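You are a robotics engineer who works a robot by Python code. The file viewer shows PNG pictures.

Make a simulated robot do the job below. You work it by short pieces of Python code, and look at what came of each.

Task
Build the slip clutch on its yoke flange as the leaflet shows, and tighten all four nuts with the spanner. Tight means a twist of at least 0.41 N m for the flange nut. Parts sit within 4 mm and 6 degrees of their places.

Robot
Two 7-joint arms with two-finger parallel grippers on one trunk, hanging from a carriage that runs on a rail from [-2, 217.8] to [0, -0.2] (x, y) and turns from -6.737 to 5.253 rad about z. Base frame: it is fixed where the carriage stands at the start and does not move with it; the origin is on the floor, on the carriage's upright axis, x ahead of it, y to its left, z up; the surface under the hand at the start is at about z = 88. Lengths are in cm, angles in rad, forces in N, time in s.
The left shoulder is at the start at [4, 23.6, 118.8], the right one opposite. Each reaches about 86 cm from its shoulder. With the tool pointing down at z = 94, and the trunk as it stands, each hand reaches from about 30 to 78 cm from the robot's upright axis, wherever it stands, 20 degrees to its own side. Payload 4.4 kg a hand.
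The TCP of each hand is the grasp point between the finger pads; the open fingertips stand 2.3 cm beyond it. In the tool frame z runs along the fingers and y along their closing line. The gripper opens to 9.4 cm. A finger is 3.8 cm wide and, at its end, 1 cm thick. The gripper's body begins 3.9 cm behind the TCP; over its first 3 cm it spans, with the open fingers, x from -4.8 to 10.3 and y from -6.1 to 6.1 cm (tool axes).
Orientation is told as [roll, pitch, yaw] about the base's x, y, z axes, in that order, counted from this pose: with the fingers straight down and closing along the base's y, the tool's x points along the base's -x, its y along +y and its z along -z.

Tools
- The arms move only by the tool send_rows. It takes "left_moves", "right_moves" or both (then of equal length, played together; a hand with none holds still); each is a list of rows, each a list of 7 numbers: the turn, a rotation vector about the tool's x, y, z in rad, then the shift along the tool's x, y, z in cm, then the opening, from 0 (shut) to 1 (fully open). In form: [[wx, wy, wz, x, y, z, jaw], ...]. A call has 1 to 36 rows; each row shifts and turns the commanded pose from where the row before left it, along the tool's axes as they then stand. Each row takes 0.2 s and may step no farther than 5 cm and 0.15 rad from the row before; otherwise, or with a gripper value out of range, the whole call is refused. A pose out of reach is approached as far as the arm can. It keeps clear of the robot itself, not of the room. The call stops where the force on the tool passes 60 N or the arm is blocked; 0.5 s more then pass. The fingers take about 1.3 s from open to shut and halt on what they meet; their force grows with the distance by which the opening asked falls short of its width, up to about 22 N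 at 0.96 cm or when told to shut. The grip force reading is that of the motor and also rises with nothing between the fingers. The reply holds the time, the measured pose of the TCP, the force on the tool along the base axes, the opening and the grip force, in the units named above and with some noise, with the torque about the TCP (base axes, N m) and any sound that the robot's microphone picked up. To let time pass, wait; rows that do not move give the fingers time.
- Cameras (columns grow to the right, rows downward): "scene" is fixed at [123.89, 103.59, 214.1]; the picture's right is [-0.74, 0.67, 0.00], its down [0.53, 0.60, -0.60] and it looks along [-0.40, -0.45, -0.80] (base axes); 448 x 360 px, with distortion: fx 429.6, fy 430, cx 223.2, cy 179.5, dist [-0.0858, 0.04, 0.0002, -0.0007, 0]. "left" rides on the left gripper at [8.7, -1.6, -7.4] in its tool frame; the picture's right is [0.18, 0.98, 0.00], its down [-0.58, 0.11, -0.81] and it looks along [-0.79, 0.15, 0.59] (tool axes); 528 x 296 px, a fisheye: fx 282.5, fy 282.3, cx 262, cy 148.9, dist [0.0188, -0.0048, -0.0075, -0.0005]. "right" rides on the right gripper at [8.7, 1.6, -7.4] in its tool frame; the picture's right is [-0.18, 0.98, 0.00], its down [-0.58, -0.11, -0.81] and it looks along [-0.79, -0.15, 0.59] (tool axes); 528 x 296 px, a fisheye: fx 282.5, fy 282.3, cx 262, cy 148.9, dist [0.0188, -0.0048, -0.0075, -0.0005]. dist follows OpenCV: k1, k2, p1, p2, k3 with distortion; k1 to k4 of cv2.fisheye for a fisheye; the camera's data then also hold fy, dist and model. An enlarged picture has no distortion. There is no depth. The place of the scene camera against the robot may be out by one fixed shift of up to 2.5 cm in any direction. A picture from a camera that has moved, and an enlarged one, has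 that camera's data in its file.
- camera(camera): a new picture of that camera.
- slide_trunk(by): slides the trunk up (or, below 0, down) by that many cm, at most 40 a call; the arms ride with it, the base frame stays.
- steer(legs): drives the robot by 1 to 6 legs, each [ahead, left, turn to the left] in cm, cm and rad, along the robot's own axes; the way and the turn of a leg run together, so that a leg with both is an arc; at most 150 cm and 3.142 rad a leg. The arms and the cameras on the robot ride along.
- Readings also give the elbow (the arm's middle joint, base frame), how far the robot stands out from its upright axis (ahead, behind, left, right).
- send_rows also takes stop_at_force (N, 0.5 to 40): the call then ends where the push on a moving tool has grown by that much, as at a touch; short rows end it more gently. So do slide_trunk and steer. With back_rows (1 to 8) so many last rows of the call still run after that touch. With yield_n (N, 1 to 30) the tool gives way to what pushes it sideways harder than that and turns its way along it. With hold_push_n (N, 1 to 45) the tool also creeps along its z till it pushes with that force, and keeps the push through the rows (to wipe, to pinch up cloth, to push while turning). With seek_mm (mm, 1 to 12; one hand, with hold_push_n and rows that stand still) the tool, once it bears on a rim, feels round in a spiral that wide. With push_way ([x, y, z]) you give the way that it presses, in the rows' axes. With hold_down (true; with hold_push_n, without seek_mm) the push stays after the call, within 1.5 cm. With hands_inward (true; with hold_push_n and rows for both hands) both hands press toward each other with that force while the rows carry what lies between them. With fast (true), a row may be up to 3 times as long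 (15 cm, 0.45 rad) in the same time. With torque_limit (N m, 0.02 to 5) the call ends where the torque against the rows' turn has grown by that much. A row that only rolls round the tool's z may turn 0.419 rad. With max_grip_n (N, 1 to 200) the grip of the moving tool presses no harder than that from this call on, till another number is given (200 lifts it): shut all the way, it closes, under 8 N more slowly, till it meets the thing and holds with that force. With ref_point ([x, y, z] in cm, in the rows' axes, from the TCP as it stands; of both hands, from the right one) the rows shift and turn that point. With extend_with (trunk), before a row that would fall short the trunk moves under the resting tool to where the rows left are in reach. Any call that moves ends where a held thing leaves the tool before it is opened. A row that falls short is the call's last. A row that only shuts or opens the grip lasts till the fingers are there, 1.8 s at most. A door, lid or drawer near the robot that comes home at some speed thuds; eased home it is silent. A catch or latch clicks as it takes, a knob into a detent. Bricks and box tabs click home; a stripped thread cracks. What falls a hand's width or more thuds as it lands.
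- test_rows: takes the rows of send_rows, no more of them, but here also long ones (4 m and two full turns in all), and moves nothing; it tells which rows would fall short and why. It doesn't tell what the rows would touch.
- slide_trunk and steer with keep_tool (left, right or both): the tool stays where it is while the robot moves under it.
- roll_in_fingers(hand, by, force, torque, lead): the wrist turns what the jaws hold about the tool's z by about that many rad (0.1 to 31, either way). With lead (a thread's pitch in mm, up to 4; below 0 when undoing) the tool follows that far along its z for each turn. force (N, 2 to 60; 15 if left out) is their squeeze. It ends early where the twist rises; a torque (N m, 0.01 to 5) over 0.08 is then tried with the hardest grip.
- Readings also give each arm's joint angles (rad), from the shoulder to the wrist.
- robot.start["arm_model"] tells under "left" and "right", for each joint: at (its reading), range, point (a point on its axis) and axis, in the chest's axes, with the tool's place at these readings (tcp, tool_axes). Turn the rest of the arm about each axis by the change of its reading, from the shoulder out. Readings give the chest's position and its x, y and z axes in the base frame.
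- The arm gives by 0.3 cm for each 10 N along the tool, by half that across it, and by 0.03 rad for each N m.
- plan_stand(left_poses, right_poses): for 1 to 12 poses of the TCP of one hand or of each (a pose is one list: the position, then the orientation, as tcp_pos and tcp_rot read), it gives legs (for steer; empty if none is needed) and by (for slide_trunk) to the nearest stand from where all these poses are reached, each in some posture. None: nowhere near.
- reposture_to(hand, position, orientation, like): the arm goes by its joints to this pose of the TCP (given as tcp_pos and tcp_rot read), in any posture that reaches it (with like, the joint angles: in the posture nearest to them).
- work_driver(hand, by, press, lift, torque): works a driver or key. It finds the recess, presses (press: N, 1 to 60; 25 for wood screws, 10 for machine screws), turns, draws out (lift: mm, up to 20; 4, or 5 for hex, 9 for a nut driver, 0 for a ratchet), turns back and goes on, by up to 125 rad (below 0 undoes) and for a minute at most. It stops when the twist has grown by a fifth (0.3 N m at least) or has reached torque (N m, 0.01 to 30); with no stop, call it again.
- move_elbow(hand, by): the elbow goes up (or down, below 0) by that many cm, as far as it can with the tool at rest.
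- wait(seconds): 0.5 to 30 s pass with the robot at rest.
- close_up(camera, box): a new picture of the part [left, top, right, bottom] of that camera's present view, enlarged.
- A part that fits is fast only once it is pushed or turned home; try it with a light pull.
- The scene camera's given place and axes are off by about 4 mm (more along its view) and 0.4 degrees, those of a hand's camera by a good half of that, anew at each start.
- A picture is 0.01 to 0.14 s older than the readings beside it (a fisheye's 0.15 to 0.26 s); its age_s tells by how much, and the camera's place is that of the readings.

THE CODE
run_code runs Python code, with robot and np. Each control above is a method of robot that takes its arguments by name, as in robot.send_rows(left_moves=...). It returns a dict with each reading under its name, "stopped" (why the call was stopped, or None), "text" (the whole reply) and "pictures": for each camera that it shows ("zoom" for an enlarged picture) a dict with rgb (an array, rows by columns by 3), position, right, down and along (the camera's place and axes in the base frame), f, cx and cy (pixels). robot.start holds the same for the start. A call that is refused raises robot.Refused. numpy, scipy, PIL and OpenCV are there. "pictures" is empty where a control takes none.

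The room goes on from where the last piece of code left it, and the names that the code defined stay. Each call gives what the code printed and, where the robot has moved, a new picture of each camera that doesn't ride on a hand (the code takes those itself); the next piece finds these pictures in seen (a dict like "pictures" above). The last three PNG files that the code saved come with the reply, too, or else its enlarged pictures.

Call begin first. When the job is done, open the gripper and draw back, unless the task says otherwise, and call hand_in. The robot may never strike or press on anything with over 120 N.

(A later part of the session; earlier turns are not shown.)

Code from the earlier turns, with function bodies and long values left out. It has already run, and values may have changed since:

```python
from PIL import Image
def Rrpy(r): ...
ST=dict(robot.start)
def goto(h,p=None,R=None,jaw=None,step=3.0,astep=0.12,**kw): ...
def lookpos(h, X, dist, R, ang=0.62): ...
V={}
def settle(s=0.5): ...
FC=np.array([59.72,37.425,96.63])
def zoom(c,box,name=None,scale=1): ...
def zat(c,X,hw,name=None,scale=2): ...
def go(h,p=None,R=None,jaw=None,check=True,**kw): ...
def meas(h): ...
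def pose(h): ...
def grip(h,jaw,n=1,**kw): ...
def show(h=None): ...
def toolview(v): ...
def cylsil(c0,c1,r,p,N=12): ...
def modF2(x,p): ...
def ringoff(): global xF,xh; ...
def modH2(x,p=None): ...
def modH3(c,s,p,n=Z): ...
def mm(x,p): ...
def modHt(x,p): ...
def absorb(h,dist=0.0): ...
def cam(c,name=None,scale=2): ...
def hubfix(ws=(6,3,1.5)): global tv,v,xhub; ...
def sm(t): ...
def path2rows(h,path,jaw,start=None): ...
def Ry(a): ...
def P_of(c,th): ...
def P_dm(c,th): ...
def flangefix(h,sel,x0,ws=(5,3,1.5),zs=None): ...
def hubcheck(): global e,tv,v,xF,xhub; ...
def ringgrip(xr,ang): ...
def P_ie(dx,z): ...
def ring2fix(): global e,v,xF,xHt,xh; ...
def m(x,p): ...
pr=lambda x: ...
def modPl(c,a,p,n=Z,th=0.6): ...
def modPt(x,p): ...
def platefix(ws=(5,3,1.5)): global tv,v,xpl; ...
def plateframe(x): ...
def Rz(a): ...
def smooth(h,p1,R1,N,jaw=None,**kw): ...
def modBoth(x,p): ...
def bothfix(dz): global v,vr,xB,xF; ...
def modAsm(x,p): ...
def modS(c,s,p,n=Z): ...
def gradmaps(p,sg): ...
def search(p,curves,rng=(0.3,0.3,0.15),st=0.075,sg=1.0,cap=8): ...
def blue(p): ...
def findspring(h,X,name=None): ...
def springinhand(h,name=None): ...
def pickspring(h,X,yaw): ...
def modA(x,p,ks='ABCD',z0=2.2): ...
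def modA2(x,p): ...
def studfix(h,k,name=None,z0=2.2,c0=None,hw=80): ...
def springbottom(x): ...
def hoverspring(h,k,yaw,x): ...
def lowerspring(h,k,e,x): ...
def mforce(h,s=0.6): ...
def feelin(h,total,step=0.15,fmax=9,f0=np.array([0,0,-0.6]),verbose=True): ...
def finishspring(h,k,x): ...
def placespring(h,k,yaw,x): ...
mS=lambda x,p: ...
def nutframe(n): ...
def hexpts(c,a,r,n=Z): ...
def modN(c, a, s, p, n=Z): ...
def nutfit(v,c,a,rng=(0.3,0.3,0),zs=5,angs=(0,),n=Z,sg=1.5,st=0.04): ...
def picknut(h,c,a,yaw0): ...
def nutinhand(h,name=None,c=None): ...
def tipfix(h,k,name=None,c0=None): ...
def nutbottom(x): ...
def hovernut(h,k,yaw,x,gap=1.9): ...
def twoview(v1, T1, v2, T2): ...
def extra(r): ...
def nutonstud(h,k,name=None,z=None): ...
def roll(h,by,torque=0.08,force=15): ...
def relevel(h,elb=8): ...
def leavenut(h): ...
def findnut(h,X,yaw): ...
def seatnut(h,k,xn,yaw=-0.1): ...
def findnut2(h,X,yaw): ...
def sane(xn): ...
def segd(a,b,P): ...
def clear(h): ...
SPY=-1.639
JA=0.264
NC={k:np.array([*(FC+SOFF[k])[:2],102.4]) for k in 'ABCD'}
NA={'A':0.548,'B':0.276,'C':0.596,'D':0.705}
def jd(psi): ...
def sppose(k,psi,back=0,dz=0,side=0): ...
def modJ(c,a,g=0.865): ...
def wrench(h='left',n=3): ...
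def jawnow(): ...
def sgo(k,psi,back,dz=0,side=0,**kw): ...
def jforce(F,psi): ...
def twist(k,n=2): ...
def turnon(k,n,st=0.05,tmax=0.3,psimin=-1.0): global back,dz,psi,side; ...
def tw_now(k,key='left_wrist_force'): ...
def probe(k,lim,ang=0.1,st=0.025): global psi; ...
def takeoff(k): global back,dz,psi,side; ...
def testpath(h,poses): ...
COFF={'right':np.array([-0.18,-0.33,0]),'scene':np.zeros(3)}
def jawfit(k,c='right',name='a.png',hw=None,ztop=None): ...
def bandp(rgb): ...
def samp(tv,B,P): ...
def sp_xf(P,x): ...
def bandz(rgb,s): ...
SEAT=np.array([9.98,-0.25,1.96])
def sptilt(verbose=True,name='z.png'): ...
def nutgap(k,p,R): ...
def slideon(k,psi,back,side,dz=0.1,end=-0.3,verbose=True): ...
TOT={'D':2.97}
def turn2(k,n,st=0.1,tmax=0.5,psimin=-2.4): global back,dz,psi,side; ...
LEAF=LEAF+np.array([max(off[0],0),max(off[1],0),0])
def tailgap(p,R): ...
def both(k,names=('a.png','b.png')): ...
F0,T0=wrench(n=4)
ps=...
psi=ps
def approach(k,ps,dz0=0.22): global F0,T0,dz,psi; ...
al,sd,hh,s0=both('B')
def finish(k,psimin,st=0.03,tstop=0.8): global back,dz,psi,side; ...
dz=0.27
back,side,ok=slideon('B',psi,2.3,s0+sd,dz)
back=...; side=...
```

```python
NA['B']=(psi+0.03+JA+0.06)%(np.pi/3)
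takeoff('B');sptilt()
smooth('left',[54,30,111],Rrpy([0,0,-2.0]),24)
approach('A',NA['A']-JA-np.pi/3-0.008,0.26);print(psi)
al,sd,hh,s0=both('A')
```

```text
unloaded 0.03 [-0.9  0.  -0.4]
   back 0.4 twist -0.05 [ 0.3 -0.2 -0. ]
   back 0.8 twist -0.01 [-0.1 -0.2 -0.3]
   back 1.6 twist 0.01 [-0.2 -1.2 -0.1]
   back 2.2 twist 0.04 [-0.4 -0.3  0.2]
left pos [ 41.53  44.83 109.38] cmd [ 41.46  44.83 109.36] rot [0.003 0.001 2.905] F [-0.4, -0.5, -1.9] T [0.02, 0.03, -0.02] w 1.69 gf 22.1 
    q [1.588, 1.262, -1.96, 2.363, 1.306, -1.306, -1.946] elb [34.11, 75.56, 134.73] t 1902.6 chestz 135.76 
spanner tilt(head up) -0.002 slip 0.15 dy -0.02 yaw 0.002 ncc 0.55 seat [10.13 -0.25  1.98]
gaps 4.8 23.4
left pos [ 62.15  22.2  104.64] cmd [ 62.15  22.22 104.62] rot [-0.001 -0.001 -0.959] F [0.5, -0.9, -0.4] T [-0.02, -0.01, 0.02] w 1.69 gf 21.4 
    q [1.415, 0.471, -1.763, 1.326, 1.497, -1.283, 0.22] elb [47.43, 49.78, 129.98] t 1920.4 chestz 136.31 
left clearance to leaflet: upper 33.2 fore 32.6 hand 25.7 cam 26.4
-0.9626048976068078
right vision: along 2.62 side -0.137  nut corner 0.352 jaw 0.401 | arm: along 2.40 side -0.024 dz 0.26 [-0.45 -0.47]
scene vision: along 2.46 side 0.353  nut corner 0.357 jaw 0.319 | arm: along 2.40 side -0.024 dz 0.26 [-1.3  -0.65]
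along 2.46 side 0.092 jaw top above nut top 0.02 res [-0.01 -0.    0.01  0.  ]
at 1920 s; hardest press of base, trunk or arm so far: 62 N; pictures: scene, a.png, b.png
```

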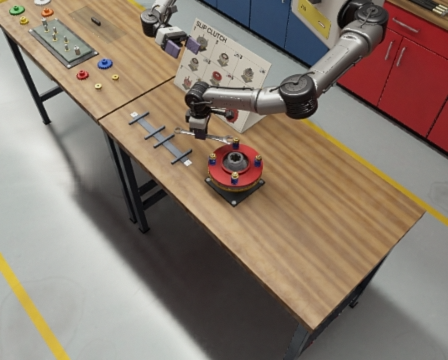

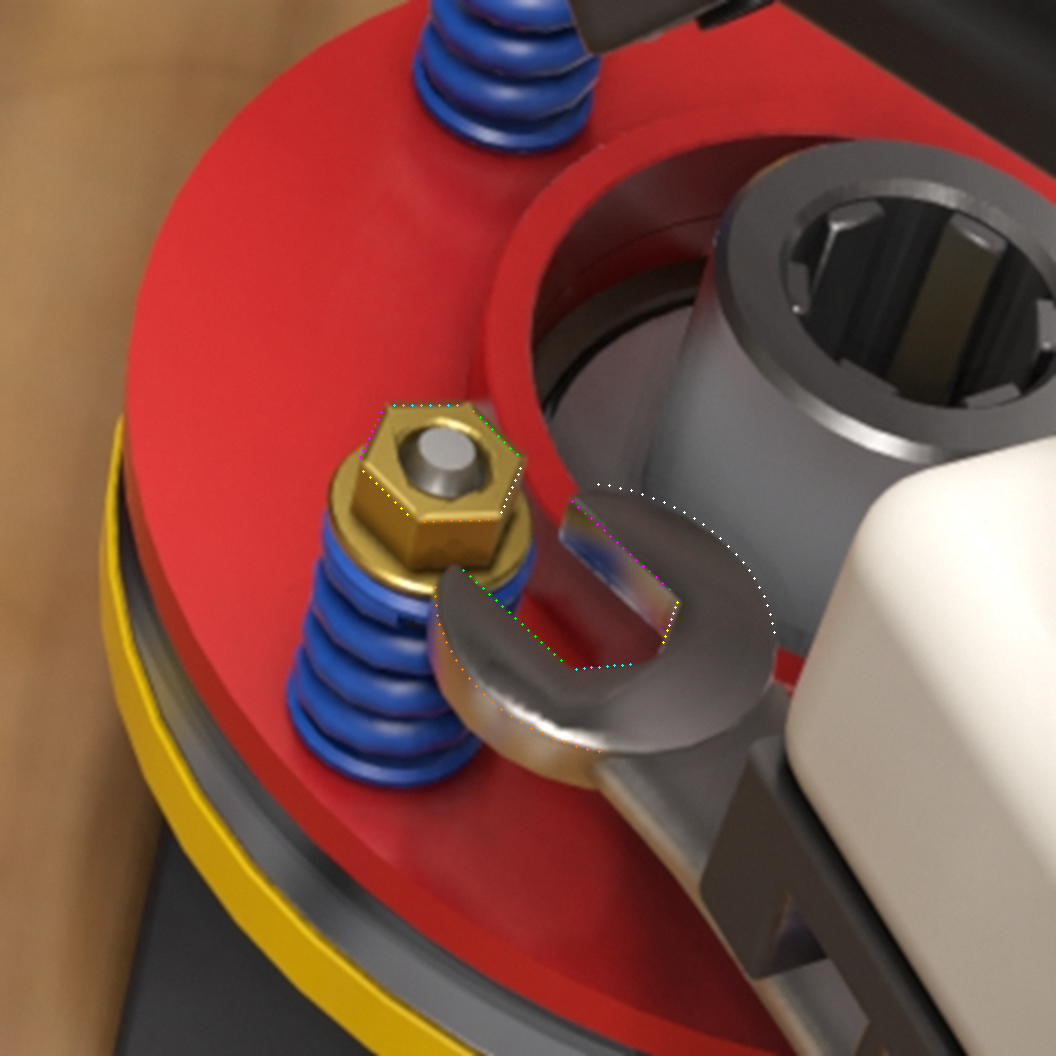

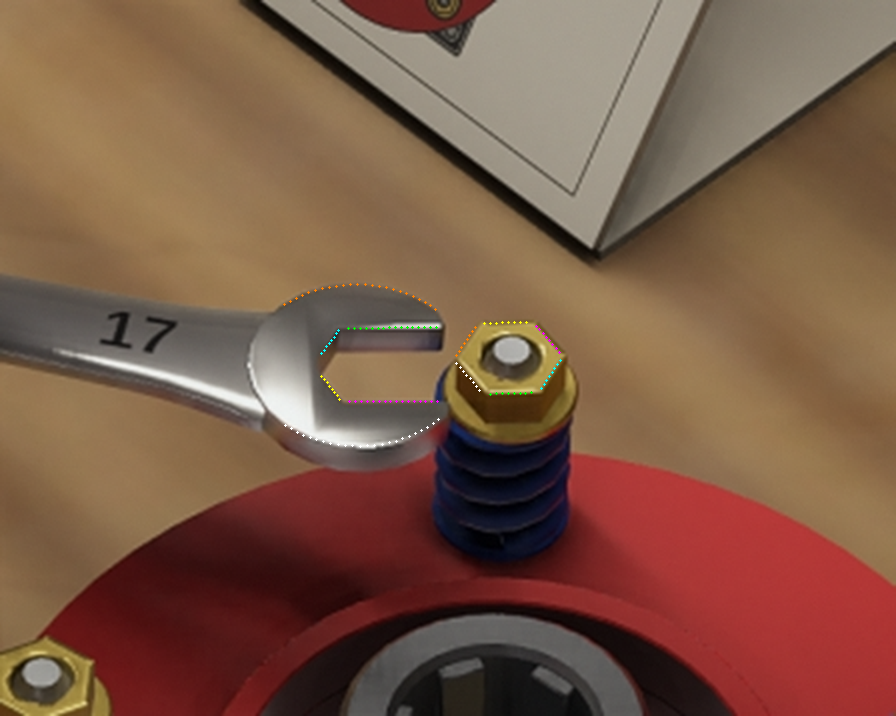

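```python
sgo('A',psi,2.3,dz,s0+sd);settle()
back,side,ok=slideon('A',psi,2.3,s0+sd,dz);print(back,side,ok)
if ok:
    back+=0.14;side+=0.04;sgo('A',psi,back,dz,side,free=False);TOT['A']-=0.06
    done=finish('A',-2.3,0.02,0.72);sptilt()
v=zat('scene',NC['A']+COFF['scene'],16,'a.png')
```

```text
2.08:(-0.1 0.0 0.1) 1.98:(0.2 0.0 0.1) 1.88:(0.0 -0.2 0.5) 1.78:(0.3 -0.0 -0.3) 1.68:(0.1 0.2 0.2) 1.58:(-0.5 0.1 0.3) 1.48:(-0.2 -0.3 -0.3) 1.38:(-0.2 -0.2 -0.1) 1.16:(-0.2 -0.1 -0.4) 0.94:(0.1 -0.3 0.4) 0.72:(0.1 0.1 0.6) 0.50:(-0.0 0.3 0.2) 0.40:(-0.3 -0.1 -0.4) 0.30:(-0.1 -0.2 0.3) 0.20:(-0.2 0.1 0.9) 0.10:(0.3 0.2 -0.4) -0.00:(-2.6 0.8 -0.3)
-8.604228440844963e-16 0.11619609477852694 True
['time_s: 1960.3', 'hardest press of base, trunk or arm so far: 62 N', 'stops so far: 1']
3.29:-0.01 3.31:0.01 3.33:0.63 3.35:0.72 (0.59) 3.37:0.85 (0.54) 3.39:0.72 (0.59) 3.41:0.69 (0.60) 3.43:0.69 (0.63) 3.45:0.59 3.47:0.78 (0.66) 3.49:0.80 (0.54) 3.51:0.51 3.53:0.83 (0.64) 3.55:0.71 (0.66) 3.57:0.68 (0.53) 3.59:0.72 (0.67) 3.61:0.78 (0.64) 3.63:0.65 (0.60) 3.65:0.93 (0.72) 3.67:0.88 (0.62) 3.69:0.77 (0.64) 3.71:0.77 (0.69) 3.73:0.76 (0.73)
done True psi -1.423 back 0.14 side 0.28 1.7
spanner tilt(head up) -0.001 slip 0.17 dy -0.03 yaw -0.002 ncc 0.85 seat [10.15 -0.3   1.97]
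at 1962 s; hardest press of base, trunk or arm so far: 62 N; pictures: scene, a.png
```

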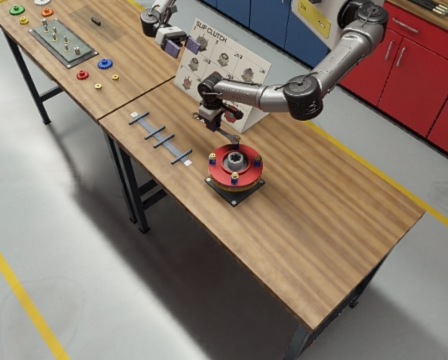

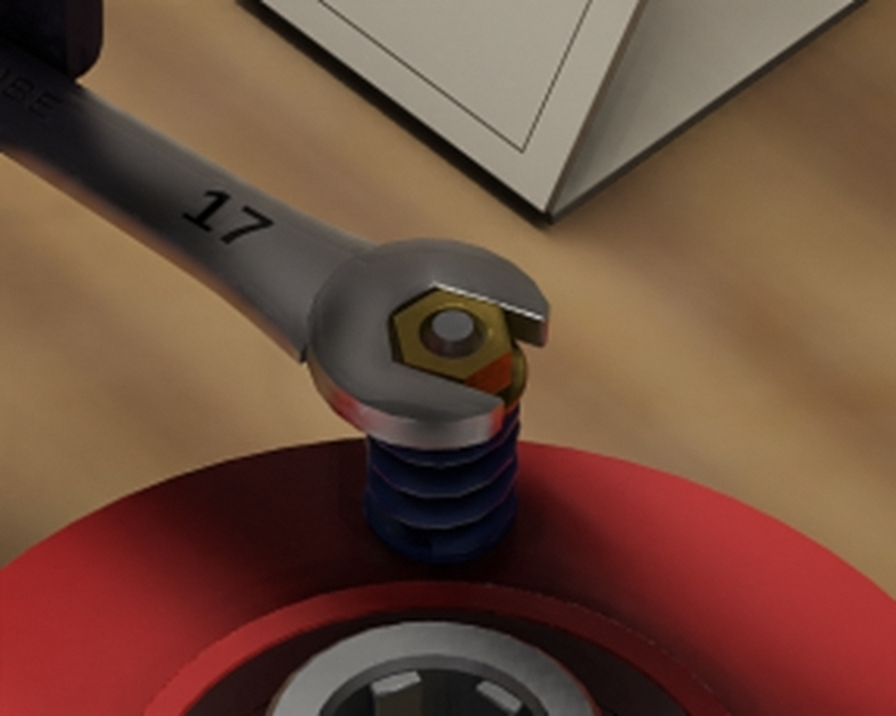

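```python
TOT['A']-=0.02
done=finish('A',-2.3,0.02,1.0);sptilt()
v=zat('scene',NC['A']+COFF['scene'],16,'a.png')
```

```text
['time_s: 1963.0', 'hardest press of base, trunk or arm so far: 62 N', 'stops so far: 1']
3.73:0.71 3.75:0.86 3.77:1.07 (1.13)
done True psi -1.463 back 0.14 side 0.27 1.7
spanner tilt(head up) -0.003 slip 0.17 dy -0.03 yaw -0.006 ncc 0.82 seat [10.15 -0.33  1.98]
at 1964 s; hardest press of base, trunk or arm so far: 62 N; pictures: scene, a.png
```

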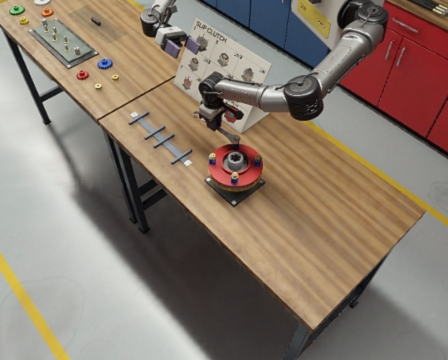

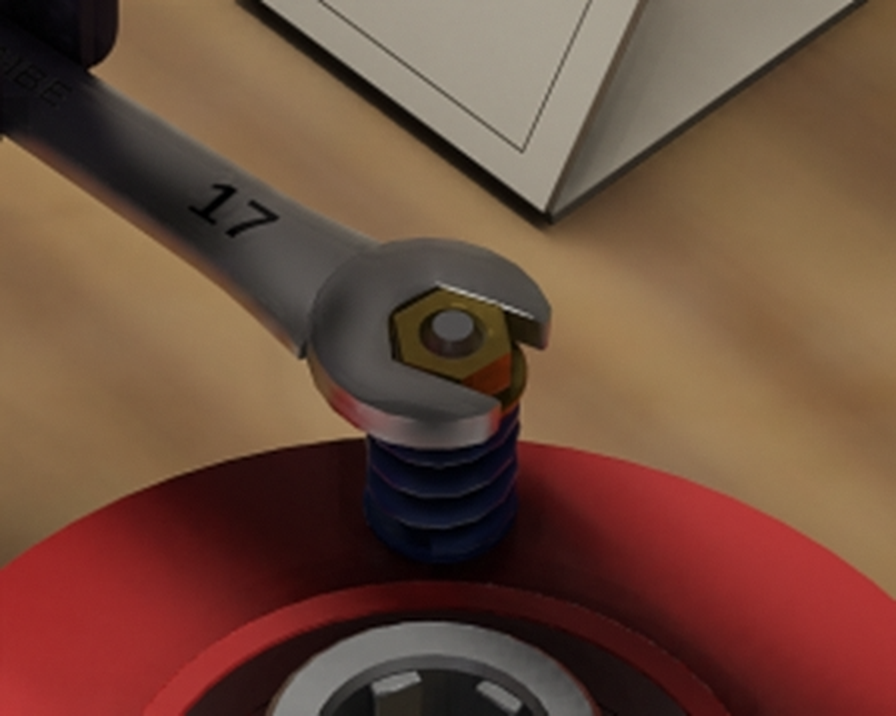

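```python
NA['A']=(psi+0.01+JA+0.06)%(np.pi/3)
side-=0.1;takeoff('A');sptilt()
smooth('left',[62,40,111],Rrpy([0,0,-0.2]),26)
approach('C',NA['C']-JA+np.pi/3-0.008,0.24);print(psi)
al,sd,hh,s0=both('C')
```

```text
unloaded 0.04 [-1.7 -0.3  0.6]
   back 0.4 twist 0.02 [ 0.3 -0.3 -0.3]
   back 0.8 twist 0.05 [-0.1 -0.9  0.6]
   back 1.6 twist 0.02 [ 0.8 -2.1  0.5]
   back 2.2 twist 0.06 [-0.  -0.2 -0. ]
left pos [ 57.43  19.44 109.3 ] cmd [ 57.44  19.36 109.35] rot [ 0.001  0.    -1.401] F [-0.8, -0.8, -0.8] T [-0.04, -0.02, -0.02] w 1.69 gf 22.5 
    q [1.487, 0.469, -1.763, 1.518, 1.504, -1.339, -0.04] elb [47.71, 49.68, 133.37] t 1973.7 chestz 136.71 
spanner tilt(head up) 0.000 slip 0.18 dy -0.03 yaw -0.002 ncc 0.87 seat [10.16 -0.3   1.96]
gaps 7.7 44.4
left pos [ 69.72  54.49 104.59] cmd [ 69.74  54.49 104.59] rot [ 0.002 -0.002  1.117] F [-0.3, -0.1, -2.2] T [-0.02, 0.02, -0.04] w 1.69 gf 21.9 
    q [1.342, 0.955, -1.688, 1.162, 1.567, -1.241, 1.63] elb [41.25, 66.71, 131.2] t 1991.9 chestz 137.26 
left clearance to leaflet: upper 38.1 fore 49.9 hand 46.4 cam 41.0
1.1175926535897927
right vision: along 2.02 side 0.142  nut corner 0.348 jaw 0.355 | arm: along 2.40 side 0.016 dz 0.22 [-0.38 -0.4 ]
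scene vision: along 2.24 side -0.431  nut corner 0.347 jaw 0.334 | arm: along 2.40 side 0.016 dz 0.22 [-1.23 -0.61]
along 2.20 side -0.119 jaw top above nut top 0.11 res [-0.06 -0.24  0.06  0.24]
at 1992 s; hardest press of base, trunk or arm so far: 62 N; pictures: scene, a.png, b.png
```

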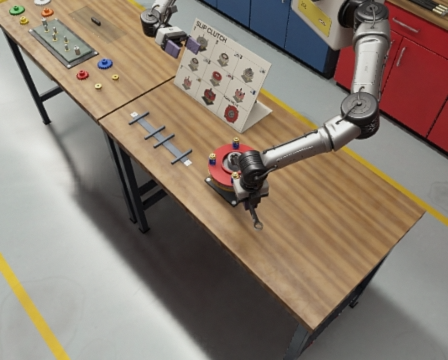

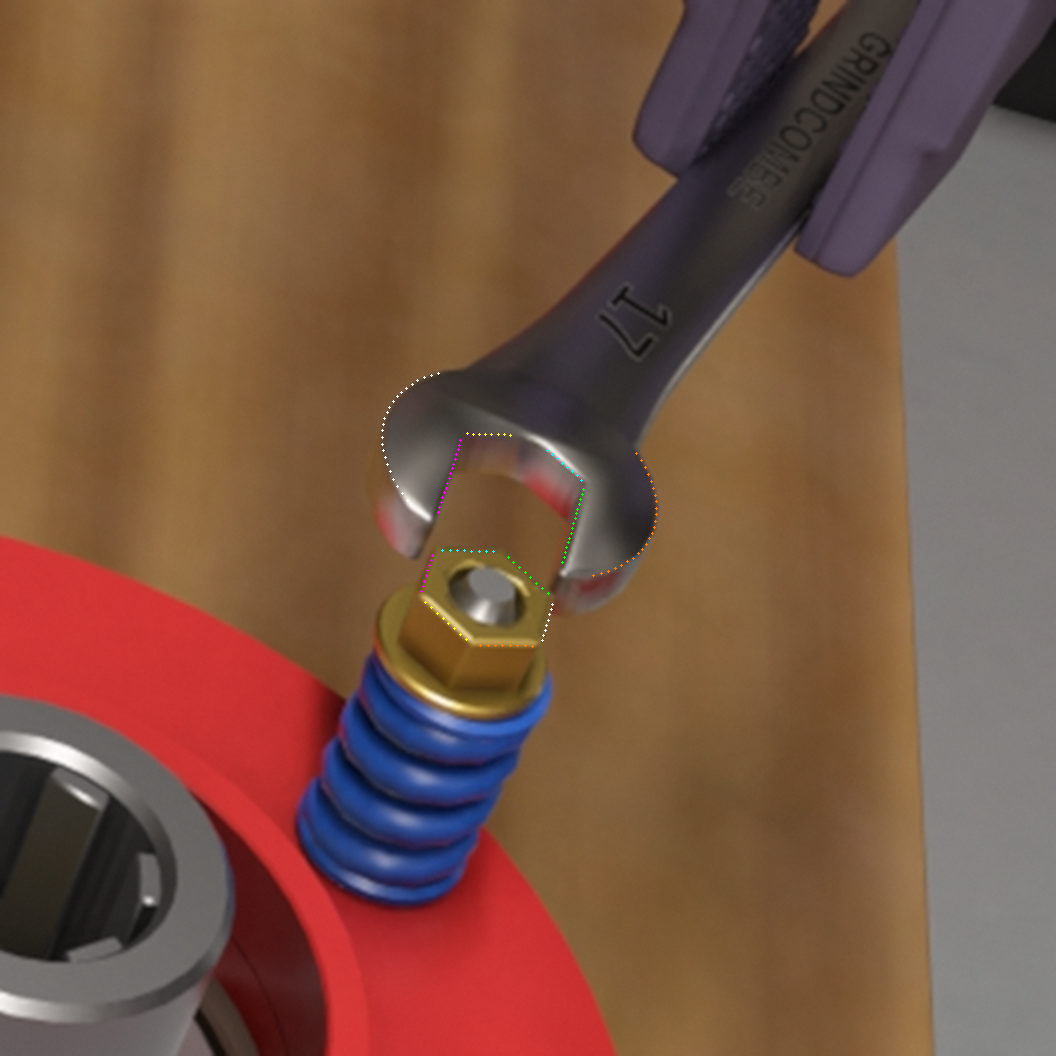

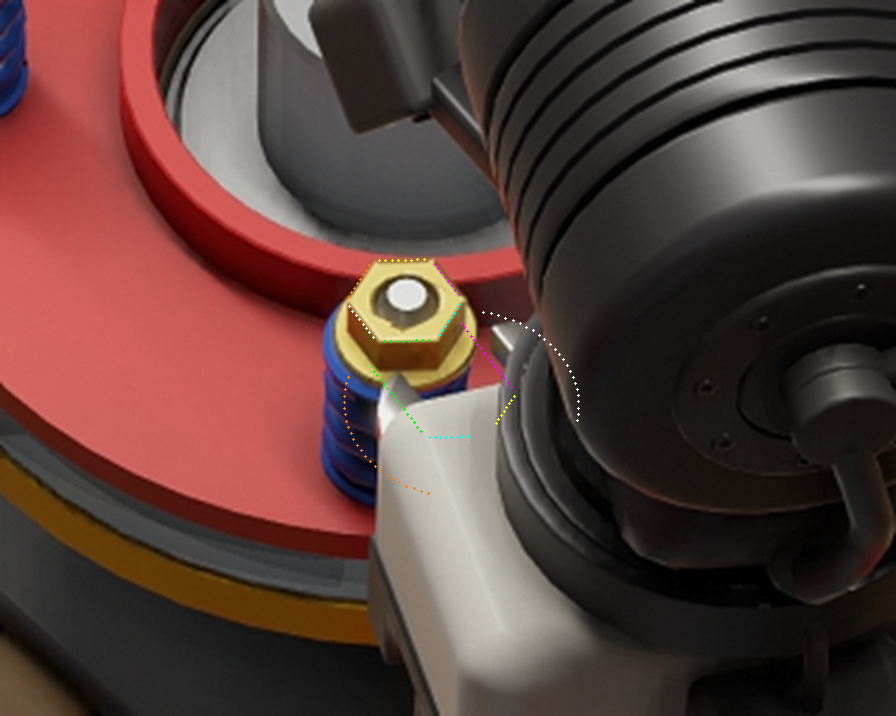

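```python
sgo('C',psi,2.3,dz,0.1);settle();al,sd,v=jawfit('C','right',None,24);s1=0.1+0.6*np.clip(sd-0.02,-0.1,0.1)
back,side,ok=slideon('C',psi,2.3,s1,dz);print(back,side,ok)
if ok:
    back+=0.14;side+=0.04;sgo('C',psi,back,dz,side,free=False);TOT['C']-=0.06
    done=finish('C',-0.6,0.02,0.95);sptilt()
v=zat('right',NC['C']+COFF['right'],20,'a.png')
```

```text
right vision: along 1.85 side -0.005  nut corner 0.346 jaw 0.352 | arm: along 2.30 side -0.081 dz 0.21 [-0.37 -0.4 ]
2.08:(0.2 0.1 -0.1) 1.98:(-0.1 0.1 -0.0) 1.88:(-2.2 -0.8 -0.3) [s0.04 (-2.6 -1.0 -0.4)] [s-0.01 (-2.8 -1.1 -0.3)] [s-0.06 (0.6 -1.1 0.0)] 1.78:(0.8 -1.0 -0.0) 1.68:(0.2 -0.6 0.3) 1.58:(-0.3 -1.4 0.5) [s-0.11 (-0.4 -1.3 -0.4)] [s-0.16 (0.0 -0.2 0.2)] 1.48:(0.5 -0.4 -0.2) 1.38:(0.4 0.1 0.0) 1.16:(0.4 -0.5 0.1) 0.94:(-0.0 0.0 -0.1) 0.72:(-0.1 -0.2 0.1) 0.50:(0.2 -0.1 -0.1) 0.40:(0.4 0.4 -0.1) 0.30:(0.1 0.0 0.3) 0.20:(0.5 0.0 0.0) 0.10:(-0.0 0.2 0.0) -0.00:(-2.7 2.0 -0.3) [s-0.11 (-2.4 -0.1 0.3)] [s-0.16 (-3.0 0.1 0.7)] [s-0.21 (-2.6 0.9 0.8)]
-8.604228440844963e-16 -0.21474382183807245 True
['time_s: 2035.9', 'hardest press of base, trunk or arm so far: 62 N', 'stops so far: 1']
2.30:0.02 2.32:0.24 2.34:0.55 2.36:0.65 2.38:0.63 2.40:0.59 2.42:0.64 2.44:0.60 2.46:0.53 2.48:0.52 2.50:0.61 2.52:0.52 2.54:0.51 2.56:0.66 2.58:0.59 2.60:0.70 2.62:0.59 2.64:0.55 2.66:0.47 2.68:0.65 2.70:0.59 2.72:0.61 2.74:0.59 2.76:0.64 2.78:0.63 2.80:0.68 2.82:0.71 2.84:0.78 2.86:0.82 2.88:0.62 2.90:0.57 2.92:0.69 2.94:0.89 (0.96)
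done True psi 0.458 back 0.10 side -0.06 1.7
spanner tilt(head up) 0.004 slip 0.22 dy 0.03 yaw 0.017 ncc 0.56 seat [10.2  -0.07  1.93]
at 2037 s; hardest press of base, trunk or arm so far: 62 N; pictures: scene, a.png
```

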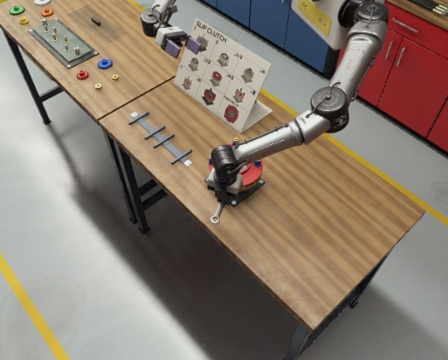

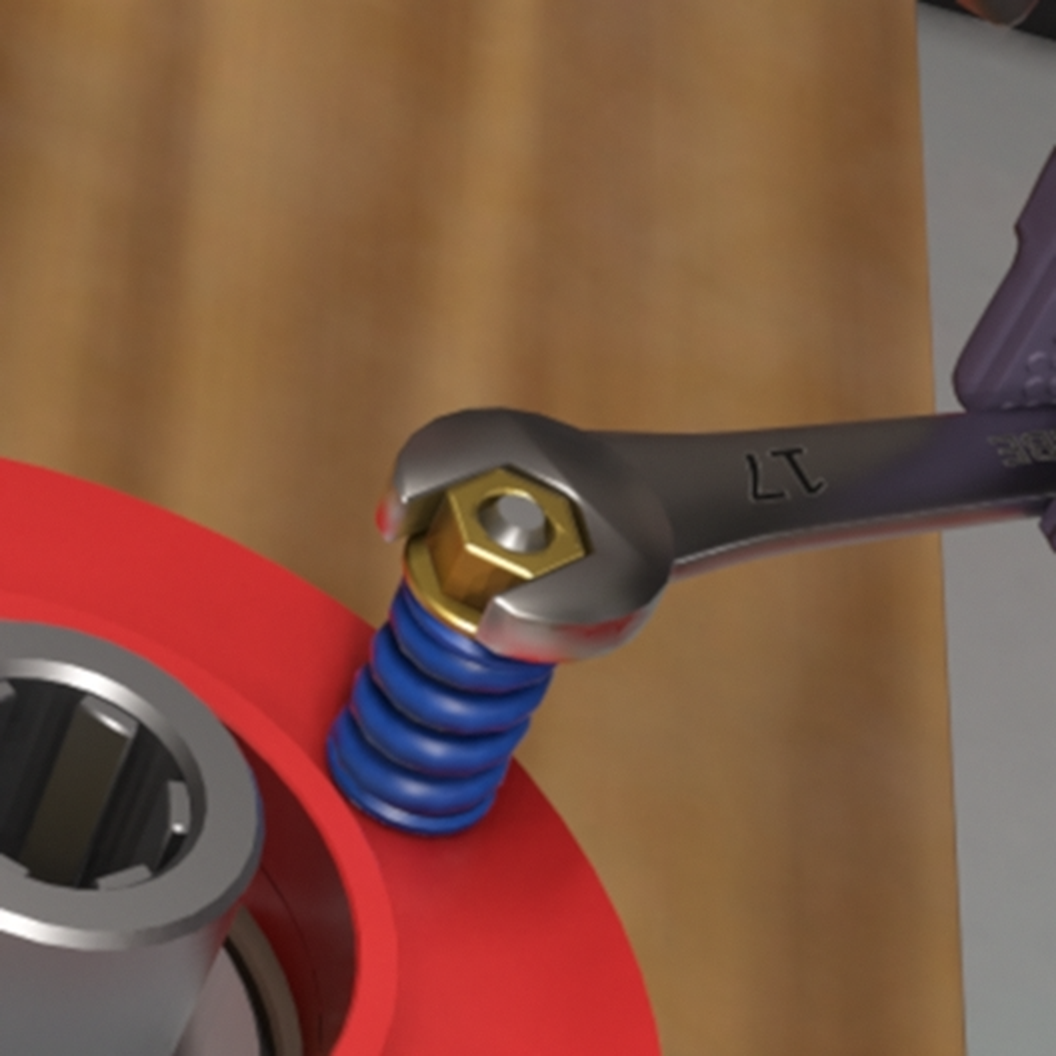

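```python
NA['C']=(psi+0.01+JA+0.06)%(np.pi/3)
side-=0.06;takeoff('C');x,seat,_=sptilt()
go('right',[50,-12,132],Rrpy([0,0,-1.57])@Ry(0.6));clear('right')
go('right',[48,-30,134],Rrpy([0,0,-1.57]));show('right');clear('right')
Rs=Rrpy([0,0,SPY]);PB=np.array([49.555,15.64,0])-Rs@np.array([10.15,-0.25,0]);PB[2]=90.35;print(PB)
print(testpath('left',[(np.array([62,32,111.]),Rrpy([0,0,-0.7])),(PB+[2,2,20],Rs),(PB+[0,0,8],Rs),(PB,Rs)]))
```

```text
unloaded 0.02 [ 0.4 -1.6  0.4]
   side -0.22 twist 0.01 [-0.2  0.2  0.1]
   back 0.4 twist -0.04 [0.2 0.2 0.3]
   back 0.8 twist -0.03 [ 0.2 -0.3  0. ]
   back 1.6 twist -0.03 [0.2 0.1 0. ]
   back 2.2 twist -0.01 [ 0.2 -0.1  0.5]
left pos [ 75.84  50.25 109.44] cmd [ 75.66  50.38 109.38] rot [ 0.001 -0.001  0.522] F [0.1, 0.2, -1.8] T [0.01, -0.05, -0.02] w 1.69 gf 21.6 
    q [1.412, 0.744, -1.641, 0.843, 1.602, -1.36, 0.918] elb [45.17, 59.86, 132.23] t 2047.8 chestz 137.26 
spanner tilt(head up) 0.002 slip 0.22 dy 0.03 yaw 0.017 ncc 0.51 seat [10.2  -0.07  1.94]
right clearance to leaflet: upper 35.7 fore 33.9 hand 28.1 cam 37.0
right pos [ 48.21 -29.83 133.95] cmd [ 48.15 -29.88 133.96] rot [ 0.002 -0.003 -1.569] F [-0.1, 0.6, 0.5] T [0.01, 0.0, 0.01] w 9.38 gf 0.1 
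    q [2.11, 0.712, -2.162, 1.164, -1.121, 1.541, -1.546] elb [15.44, -27.95, 149.69] t 2051.8 chestz 135.79 
right clearance to leaflet: upper 36.2 fore 36.2 hand 28.7 cam 33.8
[49.113  5.497 90.35 ]
(9, 'every row is in reach')
at 2052 s; hardest press of base, trunk or arm so far: 62 N; pictures: scene, 3237_zoom.png
```

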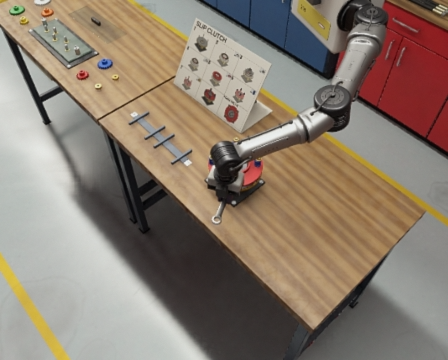

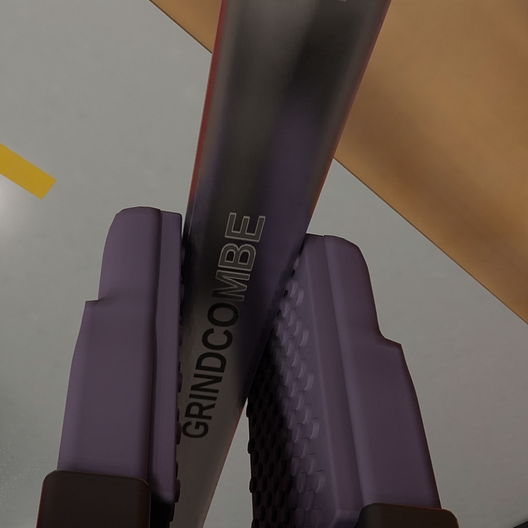

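```python
smooth('left',[62,32,112],Rrpy([0,0,-0.7]),28);clear('left')
smooth('left',PB+[2,2,20],Rs,30);settle();show('left');clear('left')
def mingap(h):
    p,R=meas(h);w=p-16.2*R[:,2];e=np.array(ST[h+'_elbow']);c=np.array(ST['chest position']);A=np.array(ST['chest axes']);s=c+4*A[0]+(23.4 if h=='left' else -23.4)*A[1]
    return min(segd(s,e,LEAF),segd(e,w,LEAF))
for hz in (14,9,5,2):
    if mingap('left')<12: print('too near');break
    smooth('left',PB+[0,0,hz],Rs,10);settle();clear('left')
show('left');v=cam('left','a.png')
```

```text
left clearance to leaflet: upper 36.3 fore 38.7 hand 31.4 cam 32.1
left pos [ 51.21   7.43 110.41] cmd [ 51.19   7.44 110.41] rot [-0.002  0.002 -1.641] F [-0.3, -0.6, -1.2] T [-0.04, -0.02, -0.03] w 1.69 gf 22.2 
    q [1.477, 0.199, -1.674, 1.438, 1.496, -1.438, -0.096] elb [47.16, 39.93, 131.04] t 2064.4 chestz 135.1 
left clearance to leaflet: upper 28.9 fore 26.4 hand 18.5 cam 23.3
left clearance to leaflet: upper 26.3 fore 21.5 hand 13.5 cam 18.4
left clearance to leaflet: upper 24.6 fore 19.1 hand 11.1 cam 16.0
left clearance to leaflet: upper 22.9 fore 17.2 hand 9.2 cam 14.1
left clearance to leaflet: upper 21.5 fore 15.6 hand 7.6 cam 12.4
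left pos [48.96  5.42 92.35] cmd [49.07  5.48 92.35] rot [-0.001 -0.002 -1.636] F [-0.1, 0.1, -1.6] T [-0.03, 0.01, -0.01] w 1.69 gf 22.7 
    q [1.199, 0.056, -1.799, 1.15, 1.314, -1.201, -0.152] elb [43.36, 35.24, 121.04] t 2075.9 chestz 135.28
at 2076 s; hardest press of base, trunk or arm so far: 62 N; pictures: scene, a.png
```

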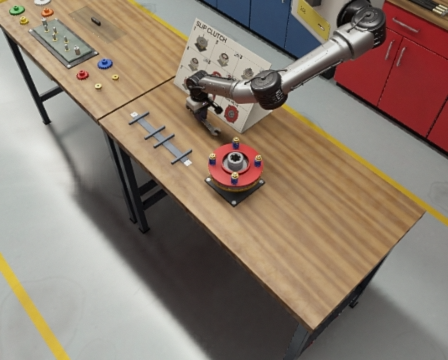

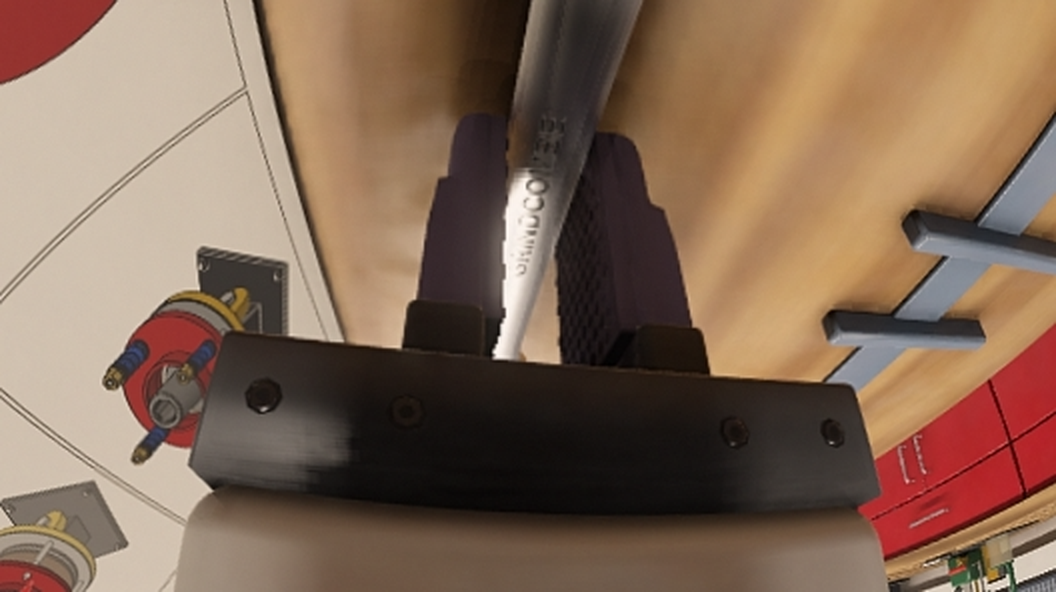

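```python
goto('left',PB+[0,0,0.7],Rs,step=0.4);settle()
for zz in (90.8,90.6,90.5,90.4,90.3,90.2,90.1):
    goto('left',[PB[0],PB[1],zz],Rs,step=0.2,free=False);F=mforce('left');print(zz,F,ST['left_tcp_pos'])
    if F[2]>0.3: break
grip('left',0.36);settle();pl,_=pose('left')
goto('left',pl+[0,0,2],step=0.6);goto('left',pl+[1,1,12],step=2);clear('left')
Rv=Rrpy([0,0,-1.57])@Ry(0.45)
go('left',lookpos('left',[49.3,14.5,88.5],32,Rv,0.62),Rv,jaw=1.0,step=2);settle();show('left');clear('left')
v=cam('left','a.png')
Image.fromarray(np.hstack([V['sp4']['rgb'][:200,180:340],v['rgb'][:200,180:340]]).astype(np.uint8)).resize((1280,800),Image.LANCZOS).save('b.png')
```

```text
90.8 [-0.05 -0.07 -1.16] [48.99, 5.49, 90.65]
90.6 [-0.13  0.02 -0.5 ] [49.0, 5.5, 90.61]
90.5 [ 0.29 -0.03  0.07] [49.02, 5.44, 90.48]
90.4 [-0.79  0.57  2.71] [49.02, 5.44, 90.48]
left clearance to leaflet: upper 25.8 fore 21.5 hand 13.5 cam 18.3
left pos [ 47.55  15.05 109.38] cmd [ 47.54  15.04 109.43] rot [-0.     0.447 -1.569] F [0.2, 1.4, 0.1] T [-0.01, -0.02, 0.03] w 9.35 gf 0.0 
    q [1.511, 0.209, -1.773, 1.562, 1.555, -1.801, 0.094] elb [47.52, 39.92, 131.11] t 2088.7 chestz 133.98 
left clearance to leaflet: upper 28.7 fore 22.0 hand 15.1 cam 20.8
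at 2089 s; hardest press of base, trunk or arm so far: 62 N; pictures: scene, a.png, b.png
```

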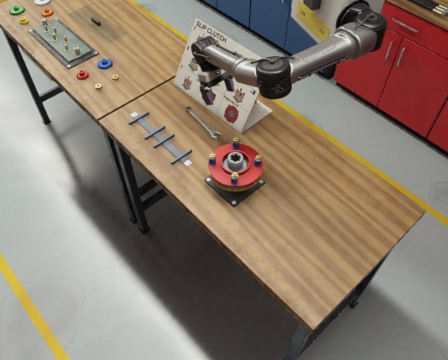

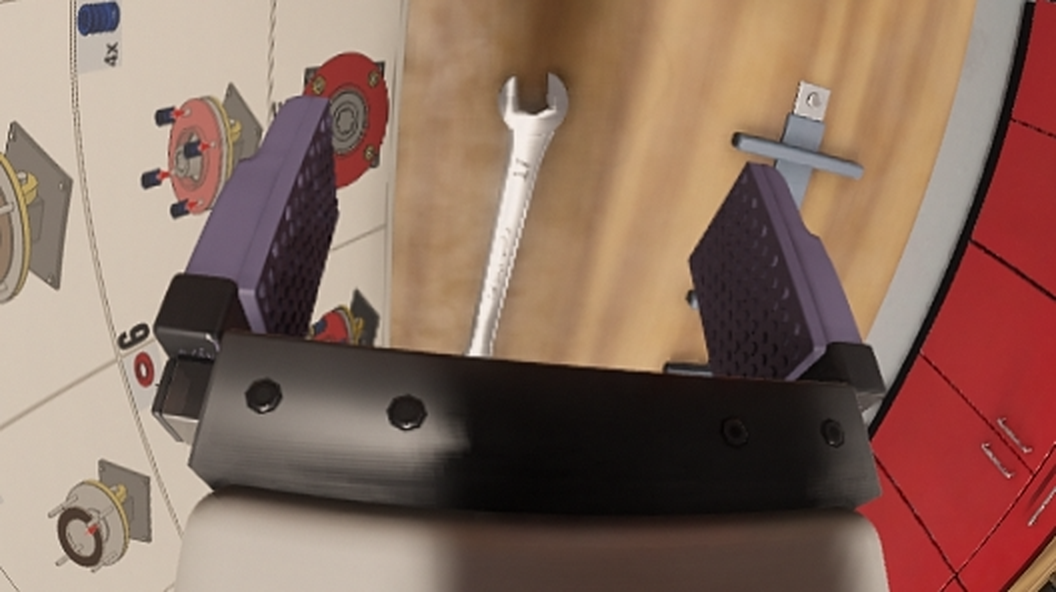

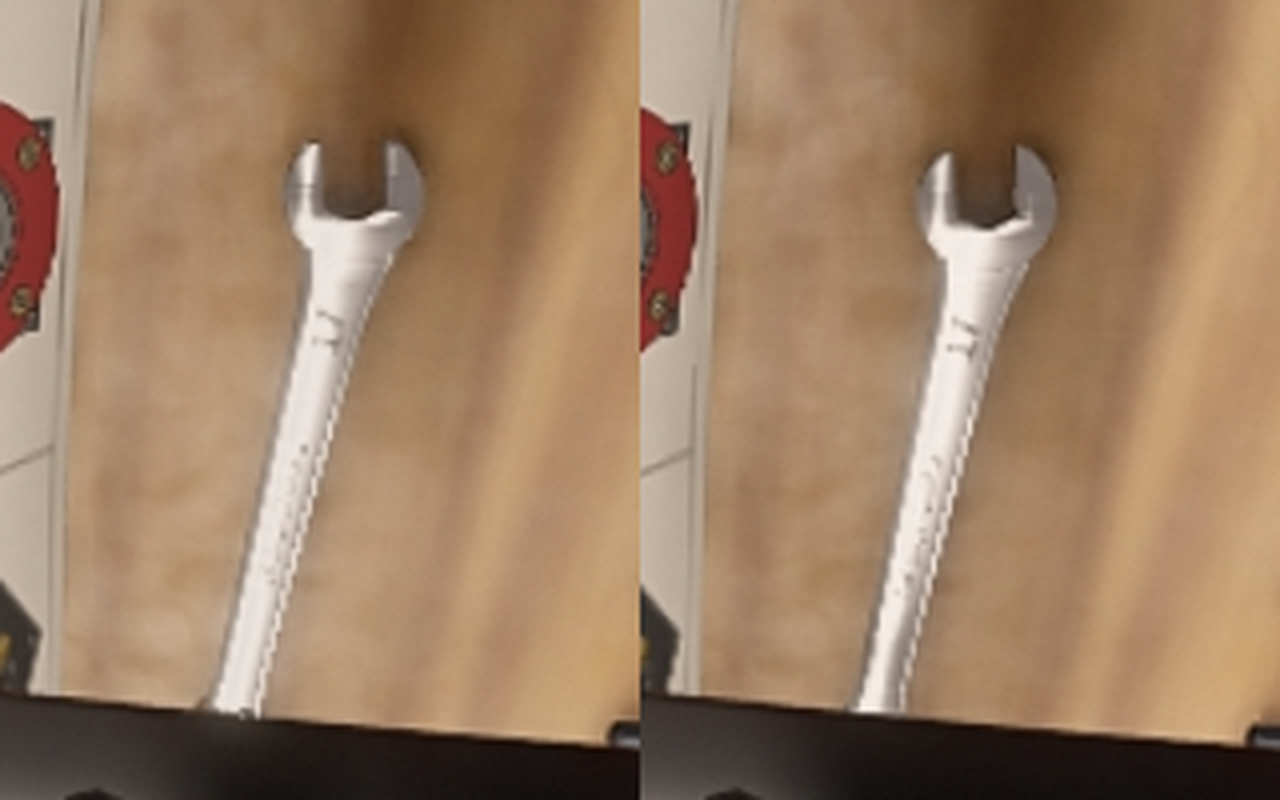

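```python
z=zoom('left',[60,10,210,160],'c.png',2)
go('left',[50,22,118],Rv,step=2.5)
go('left',lookpos('left',[FC[0],FC[1],100],31,Rv,0.68),Rv,step=2.5);settle();show('left');clear('left')
v=zat('left',np.array([FC[0],FC[1],100.]),88,'a.png');V['final']=v
NA['D']=(-0.63+JA+0.06)%(np.pi/3)
for k in 'ABCD':
    vv,x=nutonstud('left',k,None,z=102.68);print(k,'corner now %.3f, left at about %.3f'%(x[3]%(np.pi/3),NA[k]))
z=zat('scene',np.array([FC[0],FC[1],97.])+COFF['scene'],40,'b.png')
Image.open('a.png').save('a.png');Image.open('c.png').save('c.png')
```

```text
left pos [ 57.92  39.56 119.5 ] cmd [ 57.88  39.58 119.53] rot [ 0.     0.456 -1.57 ] F [0.5, -0.1, -0.5] T [0.0, 0.05, 0.03] w 9.35 gf 0.1 
    q [1.885, 0.782, -1.965, 1.766, 1.602, -1.792, -0.353] elb [44.02, 61.56, 140.05] t 2092.7 chestz 132.44 
left clearance to leaflet: upper 35.6 fore 38.3 hand 34.7 cam 42.2
nut [ 54.387  31.905 102.896   0.986] score 32 in tool [-14.227  -3.556  11.531] flat angle vs jaws 0.4609179707036205
A corner now 0.986, left at about 0.986
nut [ 54.193  42.748 101.855   0.074] score 42 in tool [-4.952 -3.746 17.242] flat angle vs jaws -0.4503023993660963
B corner now 0.074, left at about 0.070
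nut [ 65.162  42.861 102.924  -0.238] score 46 in tool [-4.389  7.224 16.339] flat angle vs jaws 0.2846200438253529
C corner now 0.809, left at about 0.812
nut [ 65.403  31.842 102.527  -0.288] score 52 in tool [-14.456   7.459  11.841] flat angle vs jaws 0.23440999910072435
D corner now 0.759, left at about 0.741
at 2093 s; hardest press of base, trunk or arm so far: 62 N; pictures: scene, b.png, a.png, c.png
```

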